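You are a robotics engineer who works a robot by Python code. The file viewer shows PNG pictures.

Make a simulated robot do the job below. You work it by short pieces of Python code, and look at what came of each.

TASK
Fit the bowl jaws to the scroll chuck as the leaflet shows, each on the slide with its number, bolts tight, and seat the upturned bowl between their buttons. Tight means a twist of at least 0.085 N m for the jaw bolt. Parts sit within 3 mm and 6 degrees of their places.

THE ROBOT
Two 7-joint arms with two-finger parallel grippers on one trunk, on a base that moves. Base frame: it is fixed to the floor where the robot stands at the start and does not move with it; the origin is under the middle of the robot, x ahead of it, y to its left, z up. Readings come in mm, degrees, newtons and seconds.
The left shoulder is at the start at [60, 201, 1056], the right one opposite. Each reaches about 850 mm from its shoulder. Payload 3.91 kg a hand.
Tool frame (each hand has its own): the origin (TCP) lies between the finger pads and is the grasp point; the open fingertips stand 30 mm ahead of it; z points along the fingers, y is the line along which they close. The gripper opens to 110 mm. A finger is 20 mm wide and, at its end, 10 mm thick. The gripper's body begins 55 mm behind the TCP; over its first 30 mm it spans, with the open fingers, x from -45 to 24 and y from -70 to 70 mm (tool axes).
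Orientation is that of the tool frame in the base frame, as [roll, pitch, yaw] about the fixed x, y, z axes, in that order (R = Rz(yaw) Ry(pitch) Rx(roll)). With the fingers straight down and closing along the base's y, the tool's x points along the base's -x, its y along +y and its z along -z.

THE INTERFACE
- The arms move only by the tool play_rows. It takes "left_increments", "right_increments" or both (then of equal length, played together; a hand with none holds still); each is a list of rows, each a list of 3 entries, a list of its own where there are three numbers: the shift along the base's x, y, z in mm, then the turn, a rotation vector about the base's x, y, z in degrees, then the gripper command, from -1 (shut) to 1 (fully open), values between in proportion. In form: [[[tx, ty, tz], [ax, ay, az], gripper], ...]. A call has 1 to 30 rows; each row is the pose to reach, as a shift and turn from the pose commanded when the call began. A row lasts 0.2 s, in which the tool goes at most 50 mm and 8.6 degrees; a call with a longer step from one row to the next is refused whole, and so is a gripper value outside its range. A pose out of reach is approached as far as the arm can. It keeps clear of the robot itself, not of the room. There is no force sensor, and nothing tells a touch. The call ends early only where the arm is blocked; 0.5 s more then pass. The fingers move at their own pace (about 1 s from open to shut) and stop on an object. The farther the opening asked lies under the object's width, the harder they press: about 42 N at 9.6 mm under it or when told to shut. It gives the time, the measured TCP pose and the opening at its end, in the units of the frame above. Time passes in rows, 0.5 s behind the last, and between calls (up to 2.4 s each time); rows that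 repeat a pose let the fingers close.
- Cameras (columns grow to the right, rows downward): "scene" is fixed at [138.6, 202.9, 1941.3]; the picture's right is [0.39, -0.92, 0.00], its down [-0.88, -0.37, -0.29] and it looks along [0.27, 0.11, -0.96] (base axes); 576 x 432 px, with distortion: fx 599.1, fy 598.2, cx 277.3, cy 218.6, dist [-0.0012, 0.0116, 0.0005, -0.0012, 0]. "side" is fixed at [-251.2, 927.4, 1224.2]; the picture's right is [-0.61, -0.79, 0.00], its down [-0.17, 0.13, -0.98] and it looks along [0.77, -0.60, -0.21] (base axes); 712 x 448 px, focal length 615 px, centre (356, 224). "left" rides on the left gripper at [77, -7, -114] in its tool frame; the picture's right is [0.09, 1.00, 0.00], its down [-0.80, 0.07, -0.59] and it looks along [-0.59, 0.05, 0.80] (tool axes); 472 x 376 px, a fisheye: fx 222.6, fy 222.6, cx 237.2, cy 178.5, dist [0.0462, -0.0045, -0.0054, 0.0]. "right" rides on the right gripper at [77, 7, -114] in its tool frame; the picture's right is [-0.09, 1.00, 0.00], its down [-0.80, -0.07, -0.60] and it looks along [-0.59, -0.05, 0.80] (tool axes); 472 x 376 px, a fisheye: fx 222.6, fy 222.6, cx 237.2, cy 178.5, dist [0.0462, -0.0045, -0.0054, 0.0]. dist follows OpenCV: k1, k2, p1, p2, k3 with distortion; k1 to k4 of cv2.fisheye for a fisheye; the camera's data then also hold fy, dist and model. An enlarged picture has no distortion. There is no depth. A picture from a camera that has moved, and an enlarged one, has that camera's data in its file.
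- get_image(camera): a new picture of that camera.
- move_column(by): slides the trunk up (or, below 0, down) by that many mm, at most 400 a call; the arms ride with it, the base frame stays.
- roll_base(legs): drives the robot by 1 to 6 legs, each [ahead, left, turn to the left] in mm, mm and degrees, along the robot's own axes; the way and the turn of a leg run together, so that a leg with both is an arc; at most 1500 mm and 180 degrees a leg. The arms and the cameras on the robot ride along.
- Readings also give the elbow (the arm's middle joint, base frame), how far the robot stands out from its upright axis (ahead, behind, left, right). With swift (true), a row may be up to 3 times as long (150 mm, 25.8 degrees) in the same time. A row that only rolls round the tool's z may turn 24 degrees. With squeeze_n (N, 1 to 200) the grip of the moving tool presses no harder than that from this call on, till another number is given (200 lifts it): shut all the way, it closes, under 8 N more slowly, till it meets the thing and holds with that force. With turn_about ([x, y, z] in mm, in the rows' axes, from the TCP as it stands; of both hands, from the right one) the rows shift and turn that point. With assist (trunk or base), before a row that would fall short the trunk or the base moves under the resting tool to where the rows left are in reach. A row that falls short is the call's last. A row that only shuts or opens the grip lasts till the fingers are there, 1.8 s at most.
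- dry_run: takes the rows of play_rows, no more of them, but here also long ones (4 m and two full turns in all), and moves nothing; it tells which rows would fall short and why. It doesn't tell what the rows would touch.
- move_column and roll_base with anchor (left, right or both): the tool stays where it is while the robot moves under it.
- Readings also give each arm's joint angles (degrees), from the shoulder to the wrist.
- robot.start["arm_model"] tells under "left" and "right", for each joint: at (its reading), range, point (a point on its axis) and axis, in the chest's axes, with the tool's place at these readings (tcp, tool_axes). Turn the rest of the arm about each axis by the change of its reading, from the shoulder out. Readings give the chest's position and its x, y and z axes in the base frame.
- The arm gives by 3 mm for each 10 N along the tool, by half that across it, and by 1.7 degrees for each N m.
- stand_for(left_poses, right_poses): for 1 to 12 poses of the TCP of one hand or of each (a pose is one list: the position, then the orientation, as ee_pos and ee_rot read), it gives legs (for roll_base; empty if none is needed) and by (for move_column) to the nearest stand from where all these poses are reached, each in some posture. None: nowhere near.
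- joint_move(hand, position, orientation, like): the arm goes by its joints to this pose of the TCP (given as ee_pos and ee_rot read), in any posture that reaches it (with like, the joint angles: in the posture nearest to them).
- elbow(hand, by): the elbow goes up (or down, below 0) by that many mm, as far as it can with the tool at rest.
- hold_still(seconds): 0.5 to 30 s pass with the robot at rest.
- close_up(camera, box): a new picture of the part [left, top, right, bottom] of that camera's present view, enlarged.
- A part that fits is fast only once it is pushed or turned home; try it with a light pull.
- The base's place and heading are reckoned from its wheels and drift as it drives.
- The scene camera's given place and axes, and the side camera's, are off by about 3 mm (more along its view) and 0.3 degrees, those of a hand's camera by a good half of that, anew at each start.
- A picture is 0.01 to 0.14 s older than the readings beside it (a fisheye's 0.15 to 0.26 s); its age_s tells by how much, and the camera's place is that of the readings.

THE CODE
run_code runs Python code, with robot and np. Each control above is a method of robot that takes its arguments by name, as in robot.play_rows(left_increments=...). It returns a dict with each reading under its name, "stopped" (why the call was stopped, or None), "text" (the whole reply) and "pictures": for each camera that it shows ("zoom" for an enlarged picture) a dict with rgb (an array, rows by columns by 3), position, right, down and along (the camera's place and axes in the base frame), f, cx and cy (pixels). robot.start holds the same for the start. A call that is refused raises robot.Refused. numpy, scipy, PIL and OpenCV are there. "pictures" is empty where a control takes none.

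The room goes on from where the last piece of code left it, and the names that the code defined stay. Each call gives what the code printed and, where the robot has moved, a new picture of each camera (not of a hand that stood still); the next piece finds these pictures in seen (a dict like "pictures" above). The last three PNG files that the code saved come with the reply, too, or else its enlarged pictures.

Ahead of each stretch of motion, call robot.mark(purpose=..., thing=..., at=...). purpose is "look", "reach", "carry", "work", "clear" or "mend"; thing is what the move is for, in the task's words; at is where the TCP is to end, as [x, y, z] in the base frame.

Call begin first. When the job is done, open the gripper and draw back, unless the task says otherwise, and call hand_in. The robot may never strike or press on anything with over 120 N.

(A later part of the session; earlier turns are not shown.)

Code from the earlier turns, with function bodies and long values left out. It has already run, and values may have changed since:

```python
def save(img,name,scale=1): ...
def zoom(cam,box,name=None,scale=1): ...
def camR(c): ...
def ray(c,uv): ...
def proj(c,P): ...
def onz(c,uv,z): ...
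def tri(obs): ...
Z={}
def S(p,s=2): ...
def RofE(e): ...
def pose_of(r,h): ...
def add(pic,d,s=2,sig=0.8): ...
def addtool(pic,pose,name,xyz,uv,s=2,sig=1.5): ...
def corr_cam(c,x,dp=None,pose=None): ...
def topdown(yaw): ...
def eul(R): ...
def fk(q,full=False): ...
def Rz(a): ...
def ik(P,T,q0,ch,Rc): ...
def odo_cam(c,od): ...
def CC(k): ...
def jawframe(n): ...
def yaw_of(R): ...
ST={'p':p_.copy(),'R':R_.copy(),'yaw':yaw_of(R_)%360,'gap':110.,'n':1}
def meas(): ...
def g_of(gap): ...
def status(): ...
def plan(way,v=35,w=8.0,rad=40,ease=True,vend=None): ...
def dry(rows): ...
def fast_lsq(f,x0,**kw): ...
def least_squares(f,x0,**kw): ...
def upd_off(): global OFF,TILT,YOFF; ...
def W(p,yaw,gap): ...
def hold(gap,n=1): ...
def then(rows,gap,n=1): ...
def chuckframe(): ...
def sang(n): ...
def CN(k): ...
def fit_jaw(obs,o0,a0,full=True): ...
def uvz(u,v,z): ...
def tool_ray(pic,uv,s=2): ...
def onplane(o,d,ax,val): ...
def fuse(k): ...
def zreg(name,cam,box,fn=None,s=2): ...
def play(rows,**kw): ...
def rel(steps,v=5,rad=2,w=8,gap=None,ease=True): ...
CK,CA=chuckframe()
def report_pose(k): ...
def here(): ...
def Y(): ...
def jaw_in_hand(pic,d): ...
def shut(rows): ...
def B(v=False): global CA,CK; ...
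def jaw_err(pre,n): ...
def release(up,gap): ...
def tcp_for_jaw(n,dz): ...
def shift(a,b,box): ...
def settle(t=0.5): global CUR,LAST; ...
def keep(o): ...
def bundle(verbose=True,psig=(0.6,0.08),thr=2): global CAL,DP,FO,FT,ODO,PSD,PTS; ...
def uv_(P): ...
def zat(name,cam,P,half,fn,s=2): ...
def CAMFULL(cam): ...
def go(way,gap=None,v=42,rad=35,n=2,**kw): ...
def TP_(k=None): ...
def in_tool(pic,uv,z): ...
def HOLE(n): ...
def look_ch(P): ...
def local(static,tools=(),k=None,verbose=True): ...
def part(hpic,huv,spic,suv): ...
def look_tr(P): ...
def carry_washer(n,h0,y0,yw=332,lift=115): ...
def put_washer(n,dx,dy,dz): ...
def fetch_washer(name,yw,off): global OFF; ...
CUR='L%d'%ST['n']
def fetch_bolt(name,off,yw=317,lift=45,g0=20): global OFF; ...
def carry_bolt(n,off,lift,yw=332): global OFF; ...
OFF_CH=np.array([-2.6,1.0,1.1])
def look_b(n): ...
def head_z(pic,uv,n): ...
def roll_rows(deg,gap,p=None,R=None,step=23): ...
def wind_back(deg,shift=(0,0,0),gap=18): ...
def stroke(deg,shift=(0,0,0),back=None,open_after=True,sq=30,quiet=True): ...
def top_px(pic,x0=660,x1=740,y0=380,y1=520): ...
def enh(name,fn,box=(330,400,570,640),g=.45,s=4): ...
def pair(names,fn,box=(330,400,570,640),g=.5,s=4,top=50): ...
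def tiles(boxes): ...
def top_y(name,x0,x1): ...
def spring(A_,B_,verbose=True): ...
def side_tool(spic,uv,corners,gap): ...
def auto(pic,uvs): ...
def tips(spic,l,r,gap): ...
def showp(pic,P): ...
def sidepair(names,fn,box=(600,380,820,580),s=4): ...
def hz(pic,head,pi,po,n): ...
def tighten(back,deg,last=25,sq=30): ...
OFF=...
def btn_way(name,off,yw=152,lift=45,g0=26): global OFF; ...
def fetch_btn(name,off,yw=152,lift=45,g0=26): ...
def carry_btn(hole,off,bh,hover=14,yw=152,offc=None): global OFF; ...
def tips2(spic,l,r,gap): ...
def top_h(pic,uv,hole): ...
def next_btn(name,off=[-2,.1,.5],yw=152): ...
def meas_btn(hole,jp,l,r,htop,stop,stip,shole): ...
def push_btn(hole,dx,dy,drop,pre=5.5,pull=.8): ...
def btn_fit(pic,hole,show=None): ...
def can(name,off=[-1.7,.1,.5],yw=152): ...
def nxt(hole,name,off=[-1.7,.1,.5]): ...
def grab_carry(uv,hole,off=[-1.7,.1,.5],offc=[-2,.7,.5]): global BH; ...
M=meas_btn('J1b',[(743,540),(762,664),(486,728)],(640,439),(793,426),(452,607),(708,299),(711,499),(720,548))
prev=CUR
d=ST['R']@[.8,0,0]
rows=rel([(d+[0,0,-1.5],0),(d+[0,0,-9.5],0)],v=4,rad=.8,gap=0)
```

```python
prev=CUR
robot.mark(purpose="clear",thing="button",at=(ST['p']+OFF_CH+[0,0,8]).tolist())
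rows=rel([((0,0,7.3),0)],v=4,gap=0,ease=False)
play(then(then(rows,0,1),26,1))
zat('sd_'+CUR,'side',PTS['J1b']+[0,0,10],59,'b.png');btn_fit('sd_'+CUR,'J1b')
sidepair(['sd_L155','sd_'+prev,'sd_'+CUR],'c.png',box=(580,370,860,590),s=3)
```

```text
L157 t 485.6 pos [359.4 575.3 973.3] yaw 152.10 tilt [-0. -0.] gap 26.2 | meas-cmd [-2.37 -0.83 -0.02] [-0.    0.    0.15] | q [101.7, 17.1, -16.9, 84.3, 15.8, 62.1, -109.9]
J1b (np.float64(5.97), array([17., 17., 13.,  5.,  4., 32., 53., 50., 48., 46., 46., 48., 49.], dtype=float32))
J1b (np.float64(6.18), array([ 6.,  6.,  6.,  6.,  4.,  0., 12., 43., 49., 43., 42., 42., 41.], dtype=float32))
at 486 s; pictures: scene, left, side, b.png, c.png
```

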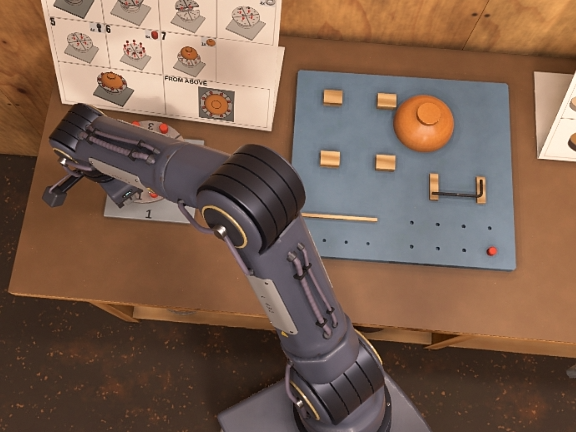

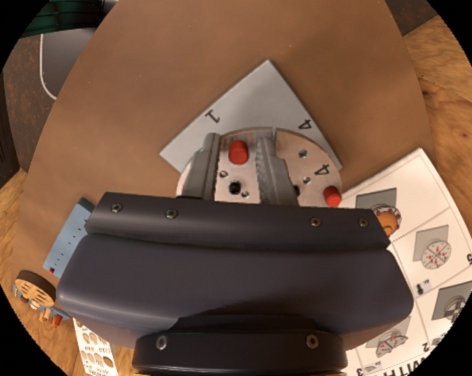

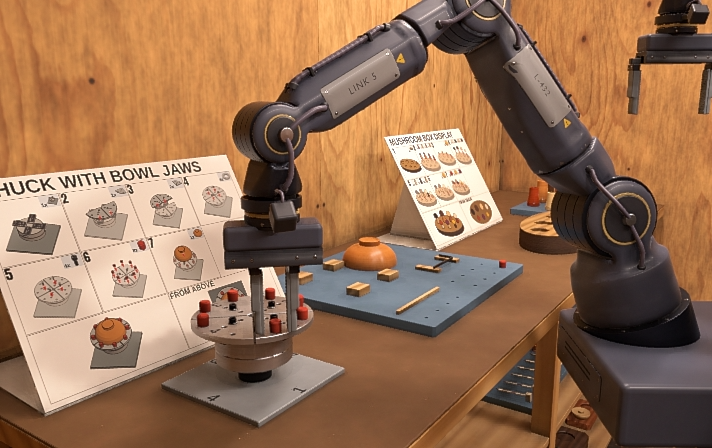

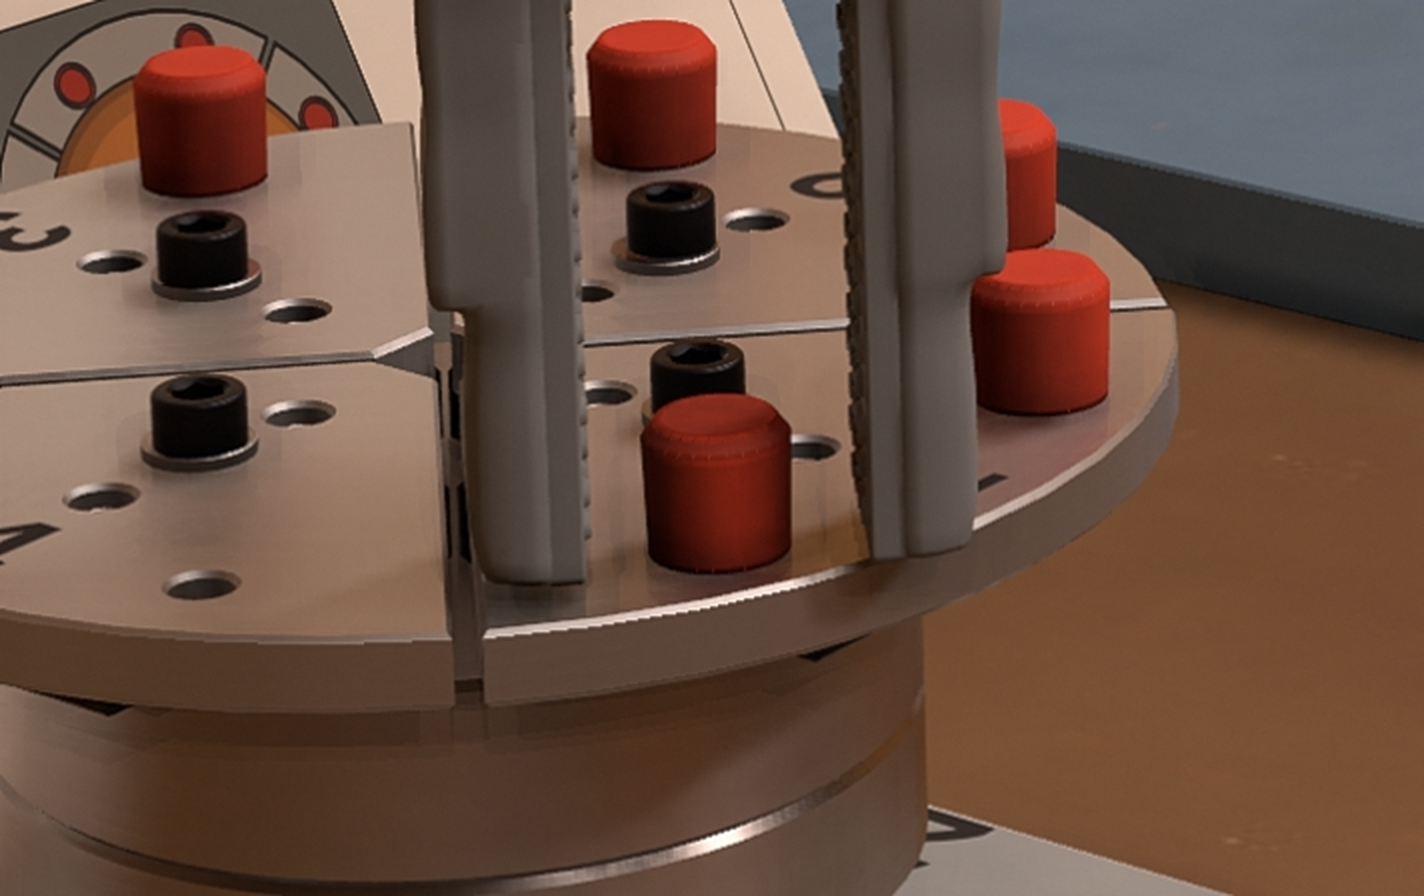

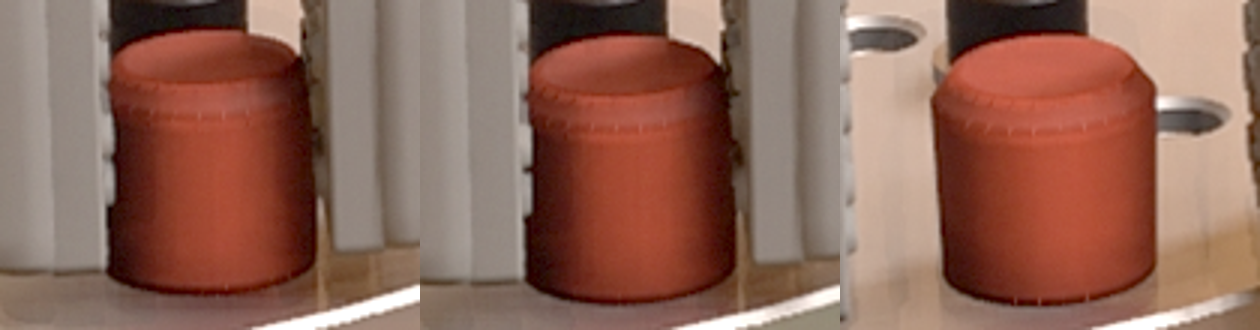

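```python
if can('k8',[-1.7,-.5,.5]):
    G,way=btn_way('k8',[-1.7,-.5,.5],152,52,26)
    robot.mark(purpose="reach",thing="button",at=G.tolist())
    go(way,v=45,n=3)
    zreg(CUR+'_w','left',[200,105,280,185],'a.png')
    zat('ck_'+CUR,'side',CK+[0,0,15],65,'b.png')
    for h in ['J1a','J1b','J2a','J2b','J3a','J3b','J4b']: btn_fit('ck_'+CUR,h)
```

```text
k8 every row is in reach
L158 t 490.9 pos [527.  -61.6 901.8] yaw 152.10 tilt [-0.09  0.05] gap 26.2 | meas-cmd [-2.71  1.47  0.43] [0.05 0.09 0.15] | q [42.4, 38.4, 49.5, 108.3, -57.9, 61.6, 49.8]
J1a (np.float64(5.99), array([23.,  9.,  0., 23., 65., 61., 62., 66., 71., 79., 86., 93., 95.], dtype=float32))
J1a (np.float64(5.93), array([37., 45., 52., 68., 88., 91., 71., 67., 66., 67., 67., 66., 65.], dtype=float32))
J1b (np.float64(6.02), array([18., 20., 15.,  1.,  5., 50., 63., 61., 63., 68., 74., 82., 87.], dtype=float32))
J1b (np.float64(5.7), array([ 8.,  8.,  8.,  5.,  0.,  9., 73., 72., 66., 66., 66., 66., 67.], dtype=float32))
J2a (np.float64(5.89), array([17., 18., 21.,  8.,  4., 49., 84., 80., 80., 86., 84., 59., 32.], dtype=float32))
J2a (np.float64(6.16), array([180., 179., 180., 180., 180., 179., 151.,  73.,  62.,  63.,  64.,  64.,  63.], dtype=float32))
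J2b (np.float64(6.4), array([18., 18., 19., 19.,  3.,  7., 58., 64., 63., 64., 61., 58., 55.], dtype=float32))
J2b (np.float64(5.84), array([100., 100., 100., 100.,  98.,  93.,  87.,  70.,  66.,  65.,  65.,  65.,  64.], dtype=float32))
J3a (np.float64(5.69), array([20.,  1.,  1., 56., 70., 64., 63., 64., 63., 64., 63., 63., 62.], dtype=float32))
J3a (np.float64(5.71), array([193., 194., 194., 195., 199., 114.,  63.,  63.,  62.,  63.,  62.,  63.,  63.], dtype=float32))
J3b (np.float64(6.22), array([17., 19.,  7.,  1., 35., 60., 66., 71., 74., 77., 55., 26., 44.], dtype=float32))
J3b (np.float64(5.57), array([87., 80., 78., 70., 64., 77., 71., 69., 67., 67., 68., 68., 68.], dtype=float32))
J4b (np.float64(5.59), array([16., 17., 16.,  2.,  4., 49., 65., 66., 69., 72., 76., 83., 85.], dtype=float32))
J4b (np.float64(5.8), array([19., 19., 19., 20.,  1.,  1., 56., 70., 64., 63., 63., 63., 64.], dtype=float32))
at 491 s; pictures: scene, left, side, a.png, b.png
```

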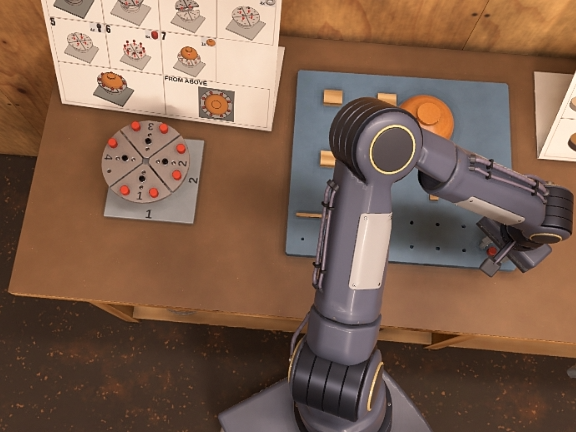

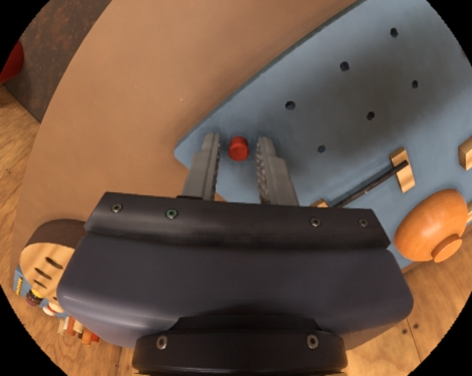

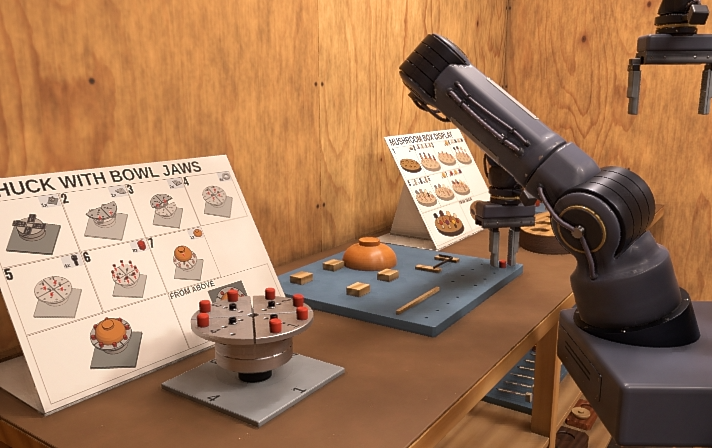

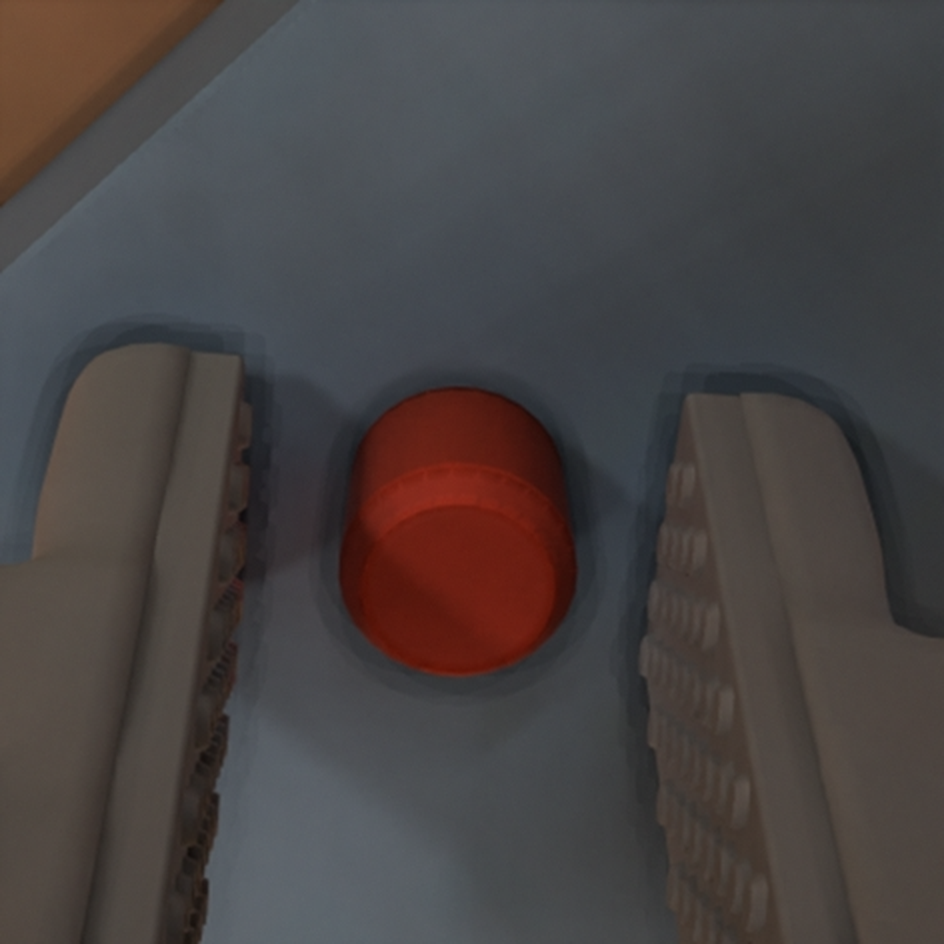

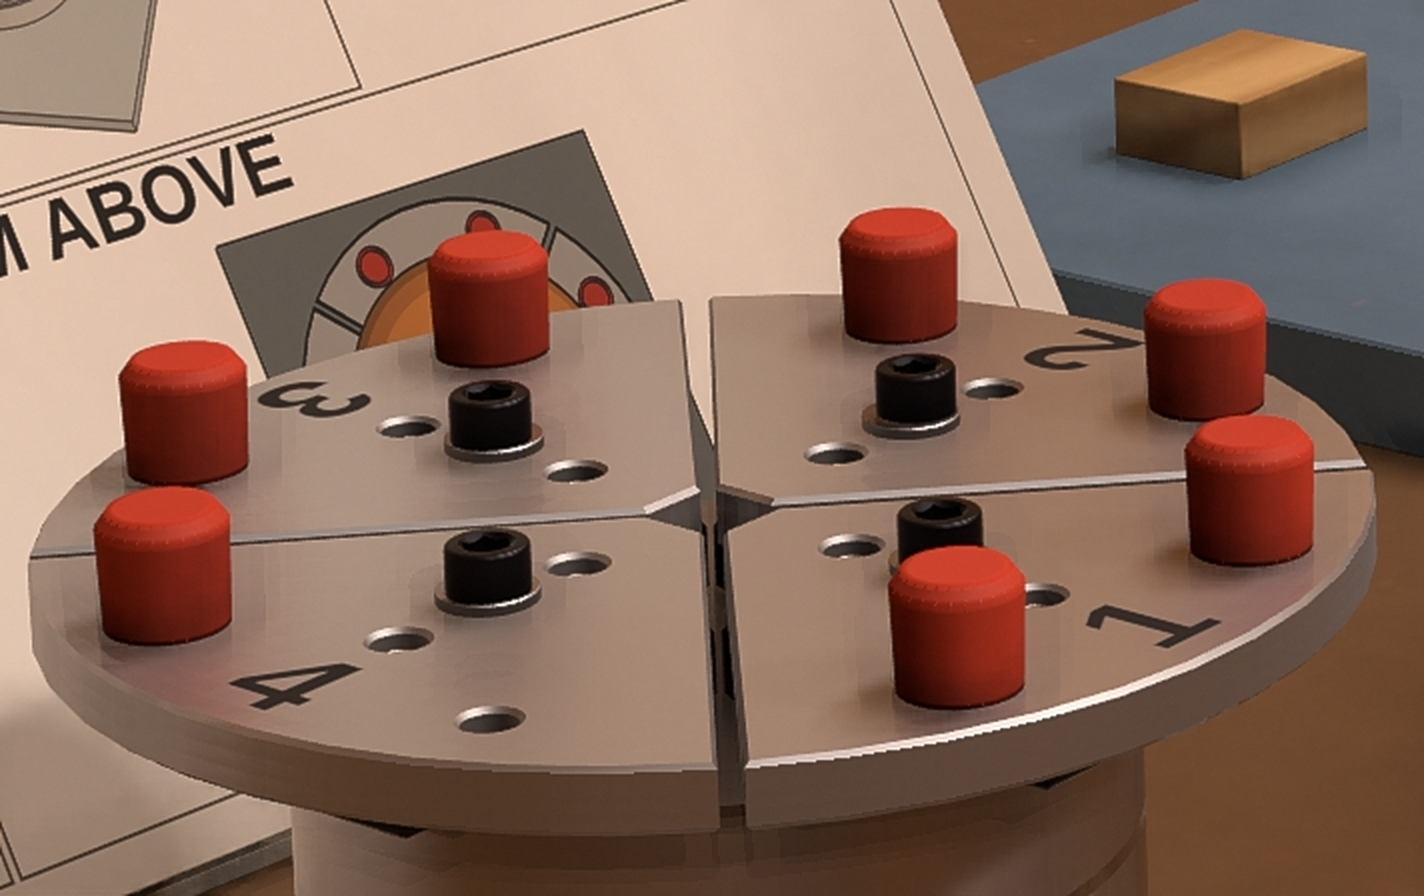

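```python
grab_carry((457,588),'J4a',off=[-1.7,-.5,.5],offc=[-2.5,.9,.7])
```

```text
[-0.11  0.2  20.3 ]
L159 t 491.9 pos [527.1 -61.6 902.3] yaw 152.10 tilt [-0.36 -0.04] gap 13.2 | meas-cmd [-2.61  1.47  0.93] [-0.04  0.36  0.15] | q [42.4, 38.4, 49.6, 108.1, -57.7, 61.8, 49.6]
L160 t 497.7 pos [386.7 620.3 987.1] yaw 152.10 tilt [-0.36 -0.04] gap 13.2 | meas-cmd [-0.88  0.13  0.91] [-0.04  0.36  0.15] | q [108.1, 23.5, -7.7, 69.6, 11.9, 69.2, -104.6]
at 498 s; pictures: scene, left, side, a.png, b.png, c.png
```

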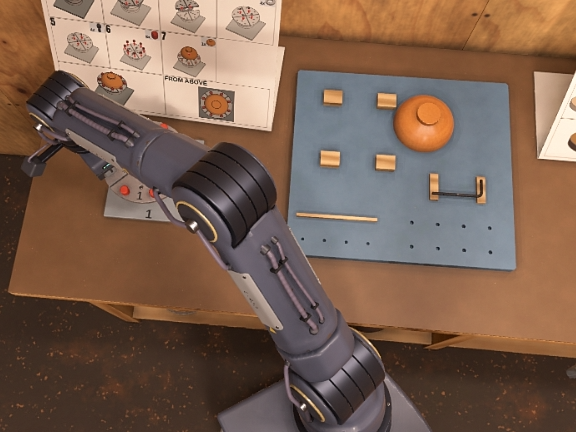

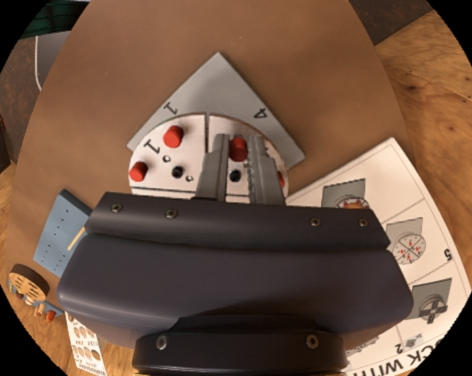

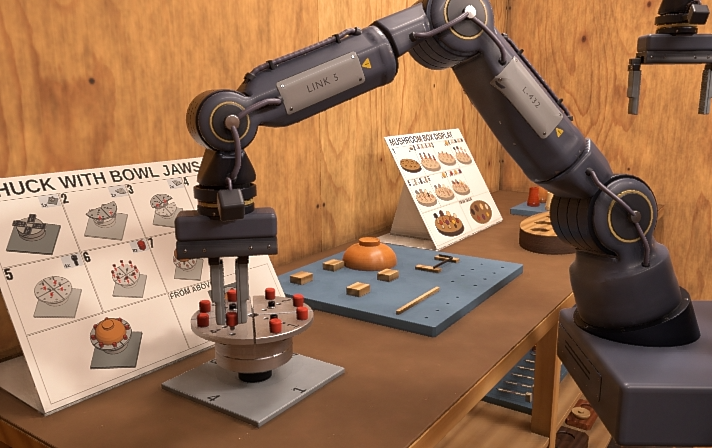

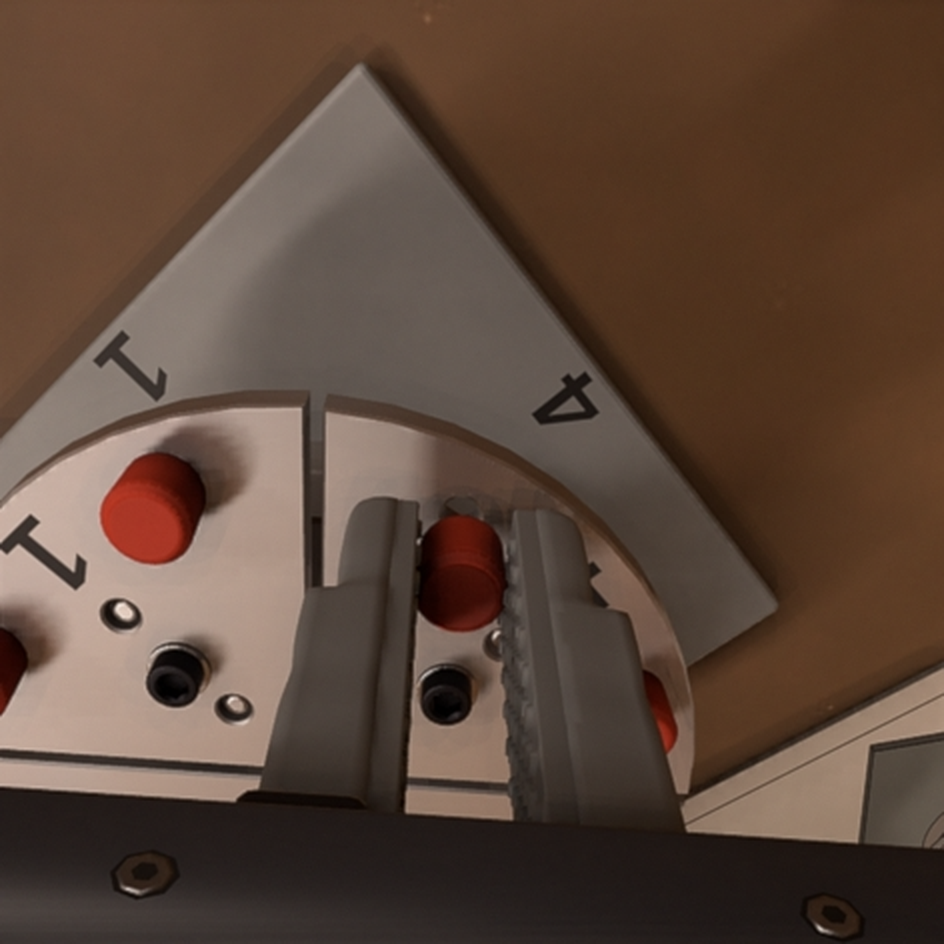

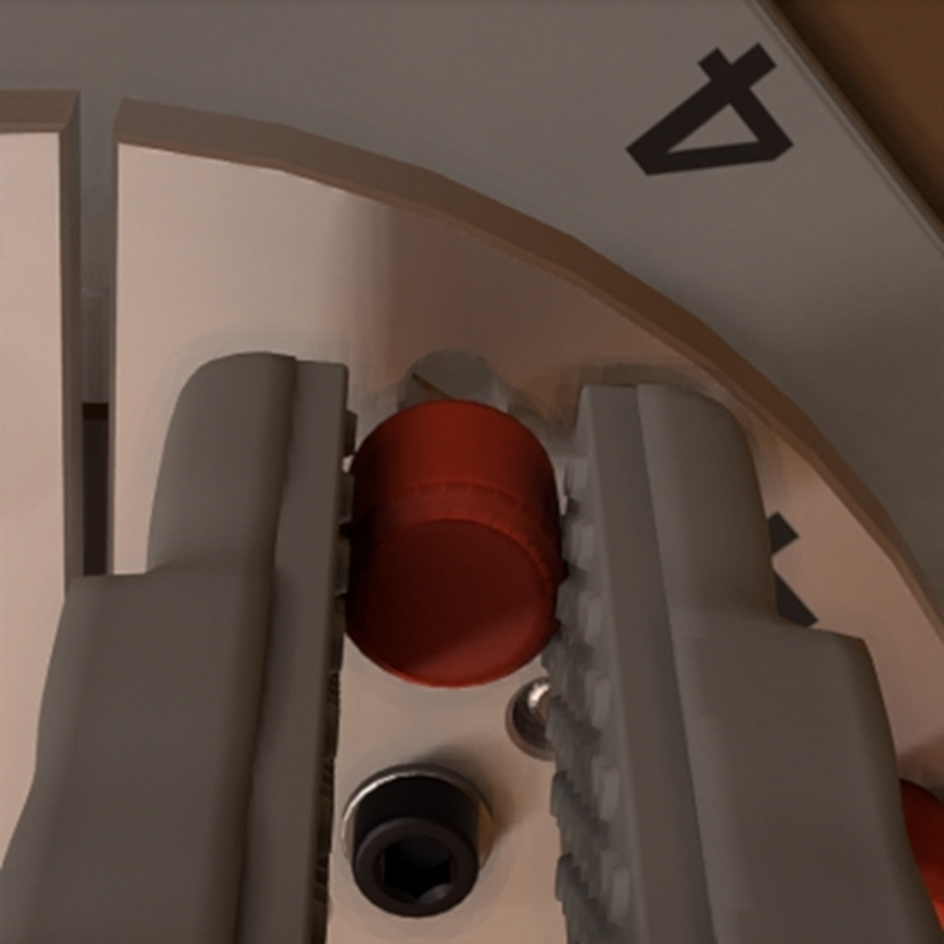

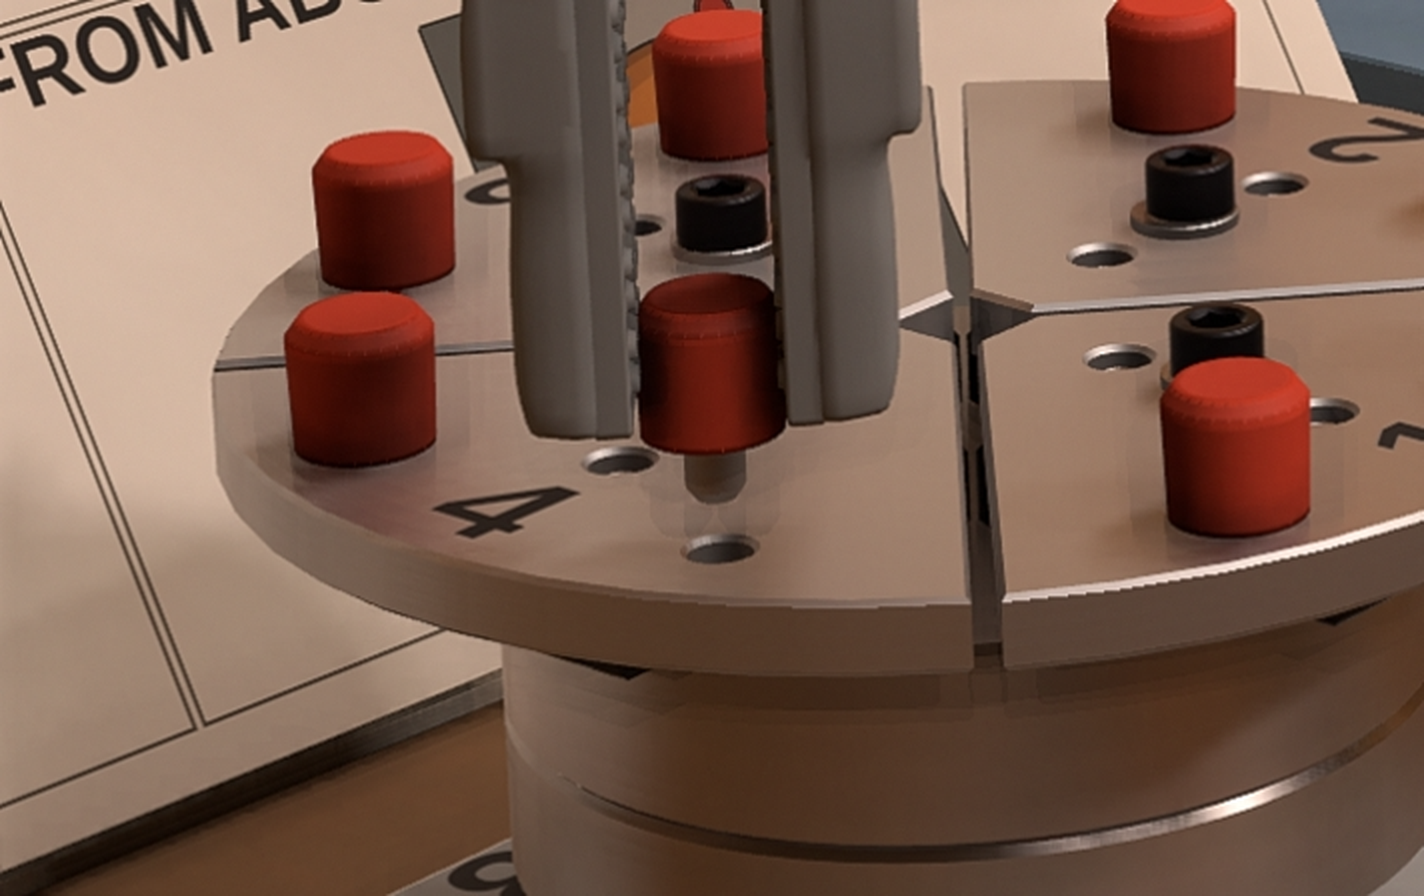

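```python
k=CUR
o,d=ray(Z[k+'_w'],S((454,399)));uj=(proj(Z[k+'_j'],o+d*150)+.5)*2-.5;print(uj)
M=meas_btn('J4a',[(121,614),(234,708),tuple(uj)],(632,437),(789,425),(452,601),(708,293),(716,495),(720,549))
if np.hypot(M[0],M[1])<2.5 and 9<M[2]<13:
    dx,dy,drop=M;b=ST['R']@[.3,0,0];dx+=b[0];dy+=b[1]
    robot.mark(purpose="work",thing="button",at=(ST['p']+OFF_CH+[dx,dy,-drop]).tolist())
    rows=rel([((dx,dy,-1),0),((dx,dy,-drop-8.3),0)],v=4,rad=.8,gap=0)
    play(then(rows,0,2))
    zat('sd_'+CUR,'side',PTS['J4a']+[0,0,10],59,'b.png');btn_fit('sd_'+CUR,'J4a')
```

```text
[462.23 515.66]
['J1o', 'J1i', 'J4a']
pose fit max px 0.6434595256802709 [-0.77  0.51 -0.48 -0.05  0.    0.1 ]
L160 true [385.95 620.91 987.06] true-cmd [-1.63  0.74  0.87] true-ee [-0.75  0.61 -0.04]
part [386.4  620.47 967.44] miss [0.02, 0.02] in tool [-0.67 -0.08 19.62]
tip px [718.51 494.89] (716, 495) hole px [720.41 548.28] (720, 549) straight [ 1.21 -0.66  5.04] -> tip-hole [ 1.34 -0.5   5.04] drop 11.99
L161 t 499.8 pos [383.8 621.3 975.6] yaw 152.10 tilt [0.01 0.22] gap 13.2 | meas-cmd [-2.18  0.49  9.7 ] [ 0.22 -0.01  0.15] | q [108.4, 24.4, -7.6, 70.5, 12.4, 67.1, -105.3]
J4a (np.float64(5.71), array([16., 17., 10.,  2.,  0., 21., 34., 37., 38., 41., 43., 45., 47.], dtype=float32))
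J4a (np.float64(5.54), array([ 4.,  3.,  4.,  4.,  1.,  0., 20., 28., 26., 24., 23., 21., 18.], dtype=float32))
at 500 s; pictures: scene, left, side, b.png
```

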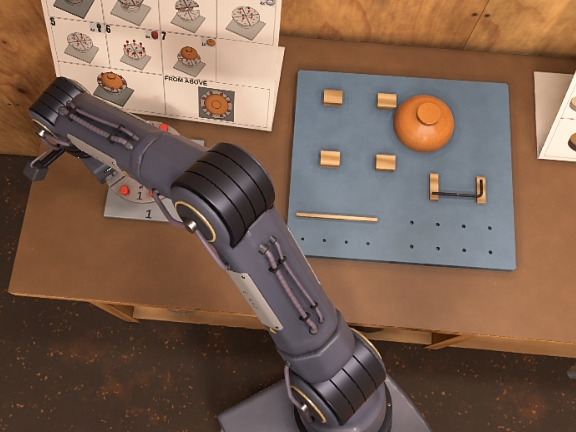

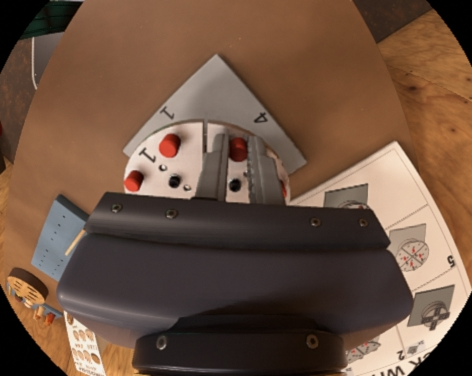

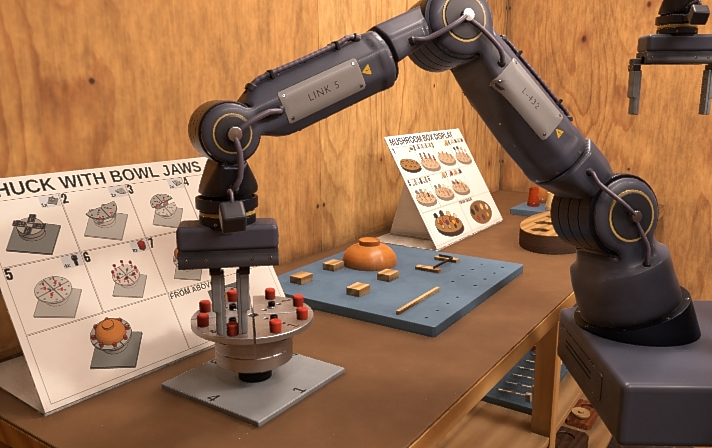

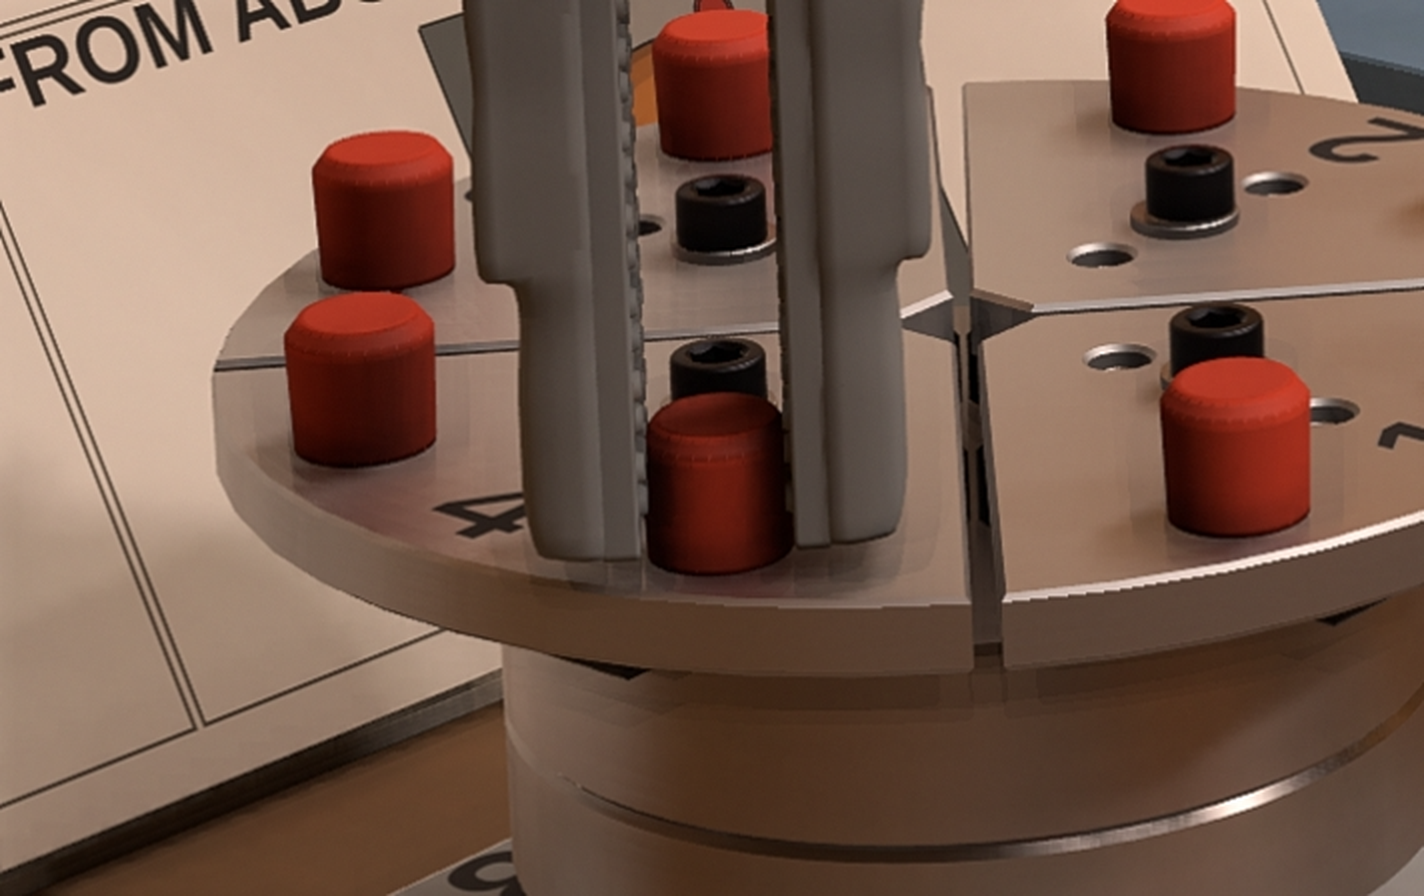

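```python
robot.mark(purpose="clear",thing="button",at=(ST['p']+OFF_CH+[0,0,8]).tolist())
rows=rel([((0,0,7.3),0)],v=4,gap=0,ease=False)
play(then(then(rows,0,1),22,1),quiet=True)
def press(hole,first=False,offc=[-2.3,.8,.5],pre=8):
    global OFF
    OFF=np.array(offc,float);h0=here()
    T=PTS[hole]+[0,0,14+30]
    robot.mark(purpose="work",thing="button",at=T.tolist())
    up=np.r_[h0[:2],T[2]+16]
    rows=plan([W(up,152,22 if first else 0),W(T+[0,0,16],152,0),W(T+[0,0,2],152,0)],v=30,rad=12)
    if first: rows=[(p,R,22 if np.linalg.norm((p+OFF-h0)[:2])<20 else 0) for p,R,g in rows]
    else: rows=[(p,R,0) for p,R,g in rows]
    p,R,g=rows[-1]
    rows+=[(p-[0,0,(2+pre)*f],R,0) for f in (.3,.65,1,1)]
    play(rows)
    zat('sd_'+CUR,'side',PTS[hole]+[0,0,10],59,'b.png');btn_fit('sd_'+CUR,hole)
press('J3a',first=True)
```

```text
L163 t 503.6 pos [477.5 611.8 985.7] yaw 152.00 tilt [0.15 0.49] gap 0.0 | meas-cmd [-3.02 -0.43  8.8 ] [ 0.49 -0.15  0.05] | q [98.2, 28.2, -7.2, 59.7, 8.6, 72.4, -92.7]
J3a (np.float64(6.13), array([16., 16., 12., 18., 45., 57., 53., 52., 52., 52., 52., 52., 52.], dtype=float32))
J3a (np.float64(5.52), array([53., 53., 53., 53., 53., 53., 54., 55., 55., 55., 56., 56., 56.], dtype=float32))
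at 504 s; pictures: scene, left, side, b.png
```

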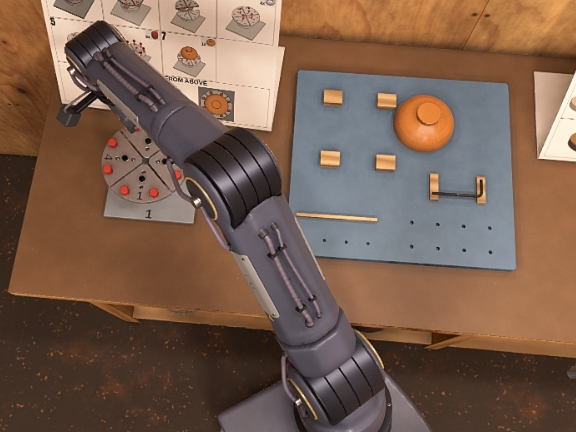

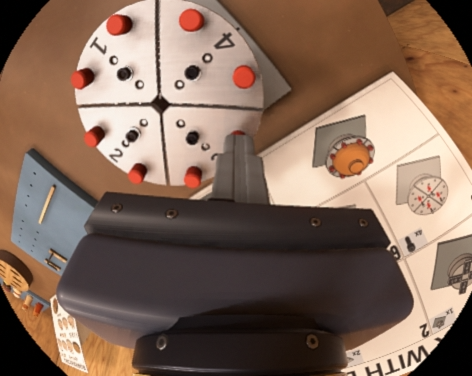

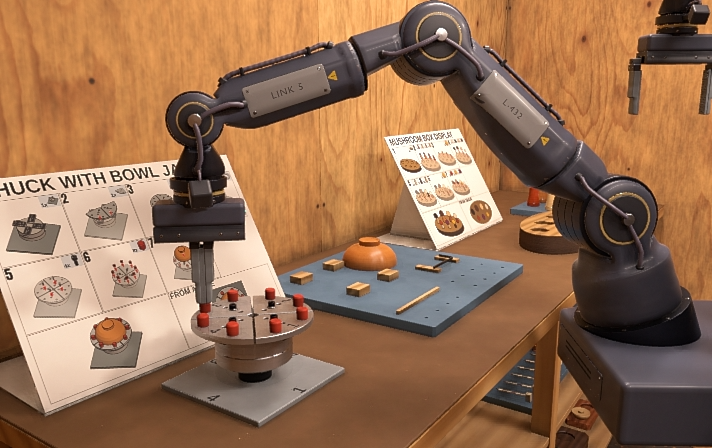

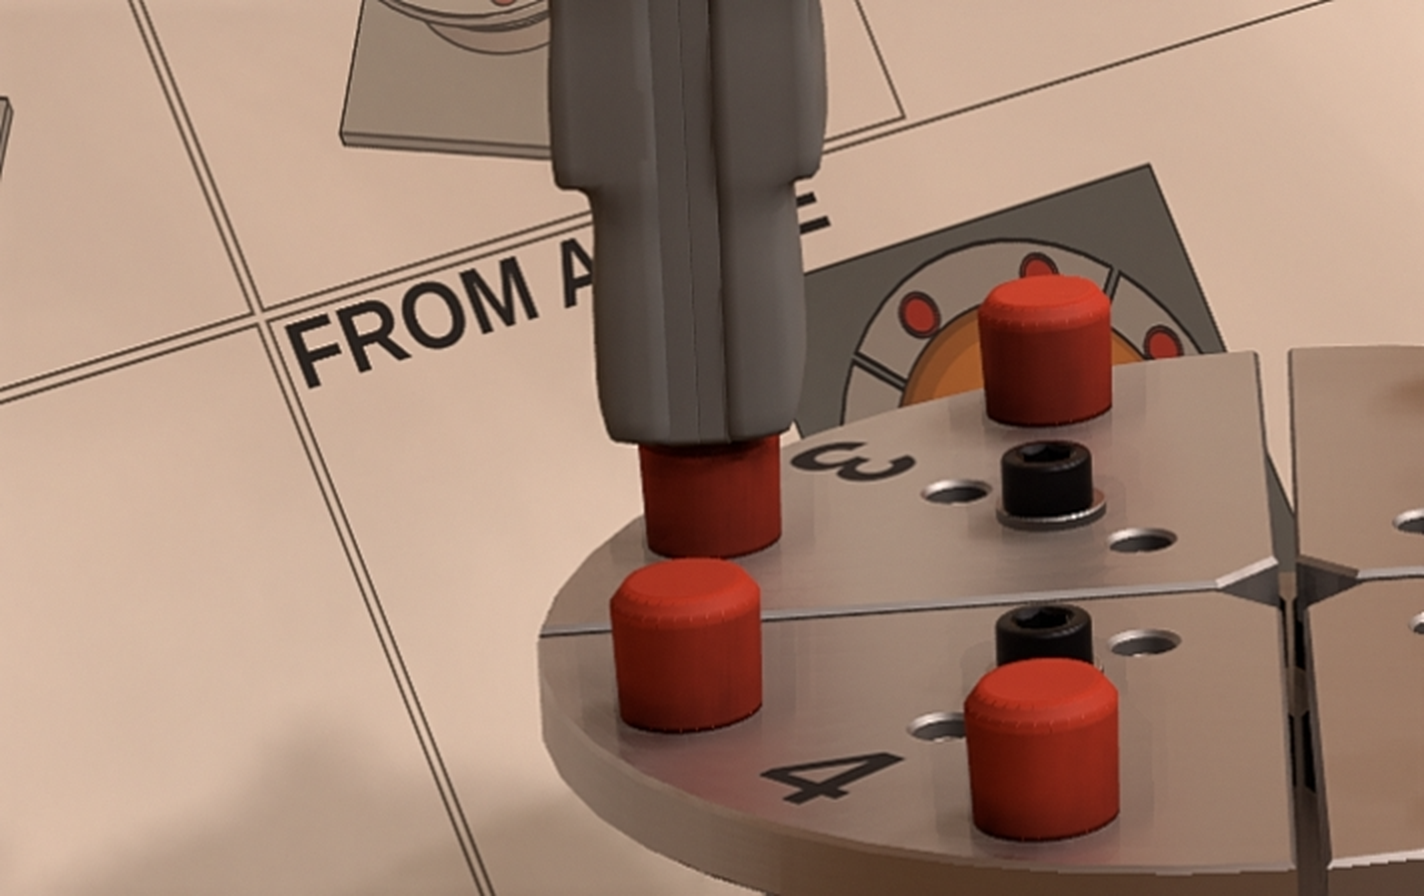

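```python
press('J3b',offc=[-2.2,.9,.5])
btn_fit('sd_'+CUR,'J3a');k1_=CUR
press('J1a',offc=[-2.7,.5,.7])
zat('ck_'+CUR,'side',CK+[0,0,15],65,'c.png')
for h in ['J1a','J1b','J2a','J3a','J3b','J4a','J4b']: btn_fit('ck_'+CUR,h)
```

```text
L164 t 505.7 pos [493.4 562.7 985.8] yaw 152.00 tilt [0.23 0.22] gap 0.0 | meas-cmd [-2.42 -1.11  8.92] [ 0.22 -0.23  0.05] | q [92.9, 22.1, -7.2, 70.2, 6.3, 67.7, -88.0]
J3b (np.float64(5.9), array([16., 16., 17., 10.,  5., 24., 47., 51., 50., 52., 45., 22., 18.], dtype=float32))
J3b (np.float64(6.07), array([67., 67., 67., 67., 67., 67., 67., 67., 67., 67., 67., 67., 67.], dtype=float32))
J3a (np.float64(6.43), array([17., 18., 17.,  1., 42., 58., 51., 50., 50., 49., 49., 50., 50.], dtype=float32))
J3a (np.float64(5.82), array([170., 170., 170., 171., 173., 169., 127.,  64.,  39.,  44.,  44.,  43.,  42.], dtype=float32))
L165 t 508.2 pos [376.9 529.2 985.2] yaw 152.00 tilt [0.23 0.44] gap 0.0 | meas-cmd [-2.17  1.84  8.51] [ 0.44 -0.23  0.05] | q [100.6, 9.6, -10.9, 93.1, 10.5, 58.6, -102.7]
J1a (np.float64(6.32), array([18., 19., 17., 10.,  2., 21., 46., 55., 53., 53., 54., 55., 56.], dtype=float32))
J1a (np.float64(6.32), array([70., 70., 70., 70., 69., 70., 69., 70., 69., 69., 70., 70., 69.], dtype=float32))
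J1a (np.float64(5.99), array([18., 18., 21.,  7.,  5., 49., 53., 48., 54., 53., 54., 56., 58.], dtype=float32))
J1a (np.float64(5.93), array([69., 69., 69., 69., 68., 68., 68., 69., 68., 69., 69., 69., 69.], dtype=float32))
J1b (np.float64(6.02), array([18., 20., 15.,  3.,  2., 40., 54., 47., 48., 46., 49., 51., 53.], dtype=float32))
J1b (np.float64(5.7), array([ 7.,  7.,  6.,  6.,  0.,  6., 58., 48., 44., 45., 45., 45., 44.], dtype=float32))
J2a (np.float64(5.89), array([ 7.,  7.,  7.,  1.,  2., 44., 80., 76., 79., 81., 84., 58., 30.], dtype=float32))
J2a (np.float64(6.16), array([178., 178., 178., 178., 178., 179., 151.,  70.,  59.,  60.,  60.,  59.,  59.], dtype=float32))
J3a (np.float64(5.69), array([12.,  7.,  4., 53., 67., 63., 61., 61., 61., 61., 61., 61., 60.], dtype=float32))
J3a (np.float64(5.71), array([177., 176., 176., 176., 177., 182., 100.,  54.,  54.,  53.,  54.,  54.,  55.], dtype=float32))
J3b (np.float64(6.22), array([ 5.,  5.,  6.,  5.,  0., 25., 68., 68., 68., 71., 51., 25., 40.], dtype=float32))
J3b (np.float64(5.57), array([74., 68., 67., 62., 55., 49., 68., 62., 60., 60., 60., 60., 61.], dtype=float32))
J4a (np.float64(6.12), array([18., 18., 19.,  7.,  1., 34., 58., 54., 51., 56., 54., 53., 46.], dtype=float32))
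J4a (np.float64(5.55), array([ 5.,  5.,  5.,  4.,  0.,  5., 55., 49., 44., 44., 44., 44., 43.], dtype=float32))
J4b (np.float64(5.59), array([15., 16., 15.,  2.,  3., 47., 63., 63., 65., 69., 72., 78., 80.], dtype=float32))
J4b (np.float64(5.8), array([12., 12., 11., 12.,  7.,  4., 53., 67., 63., 61., 60., 61., 61.], dtype=float32))
at 508 s; pictures: scene, left, side, b.png, c.png
```

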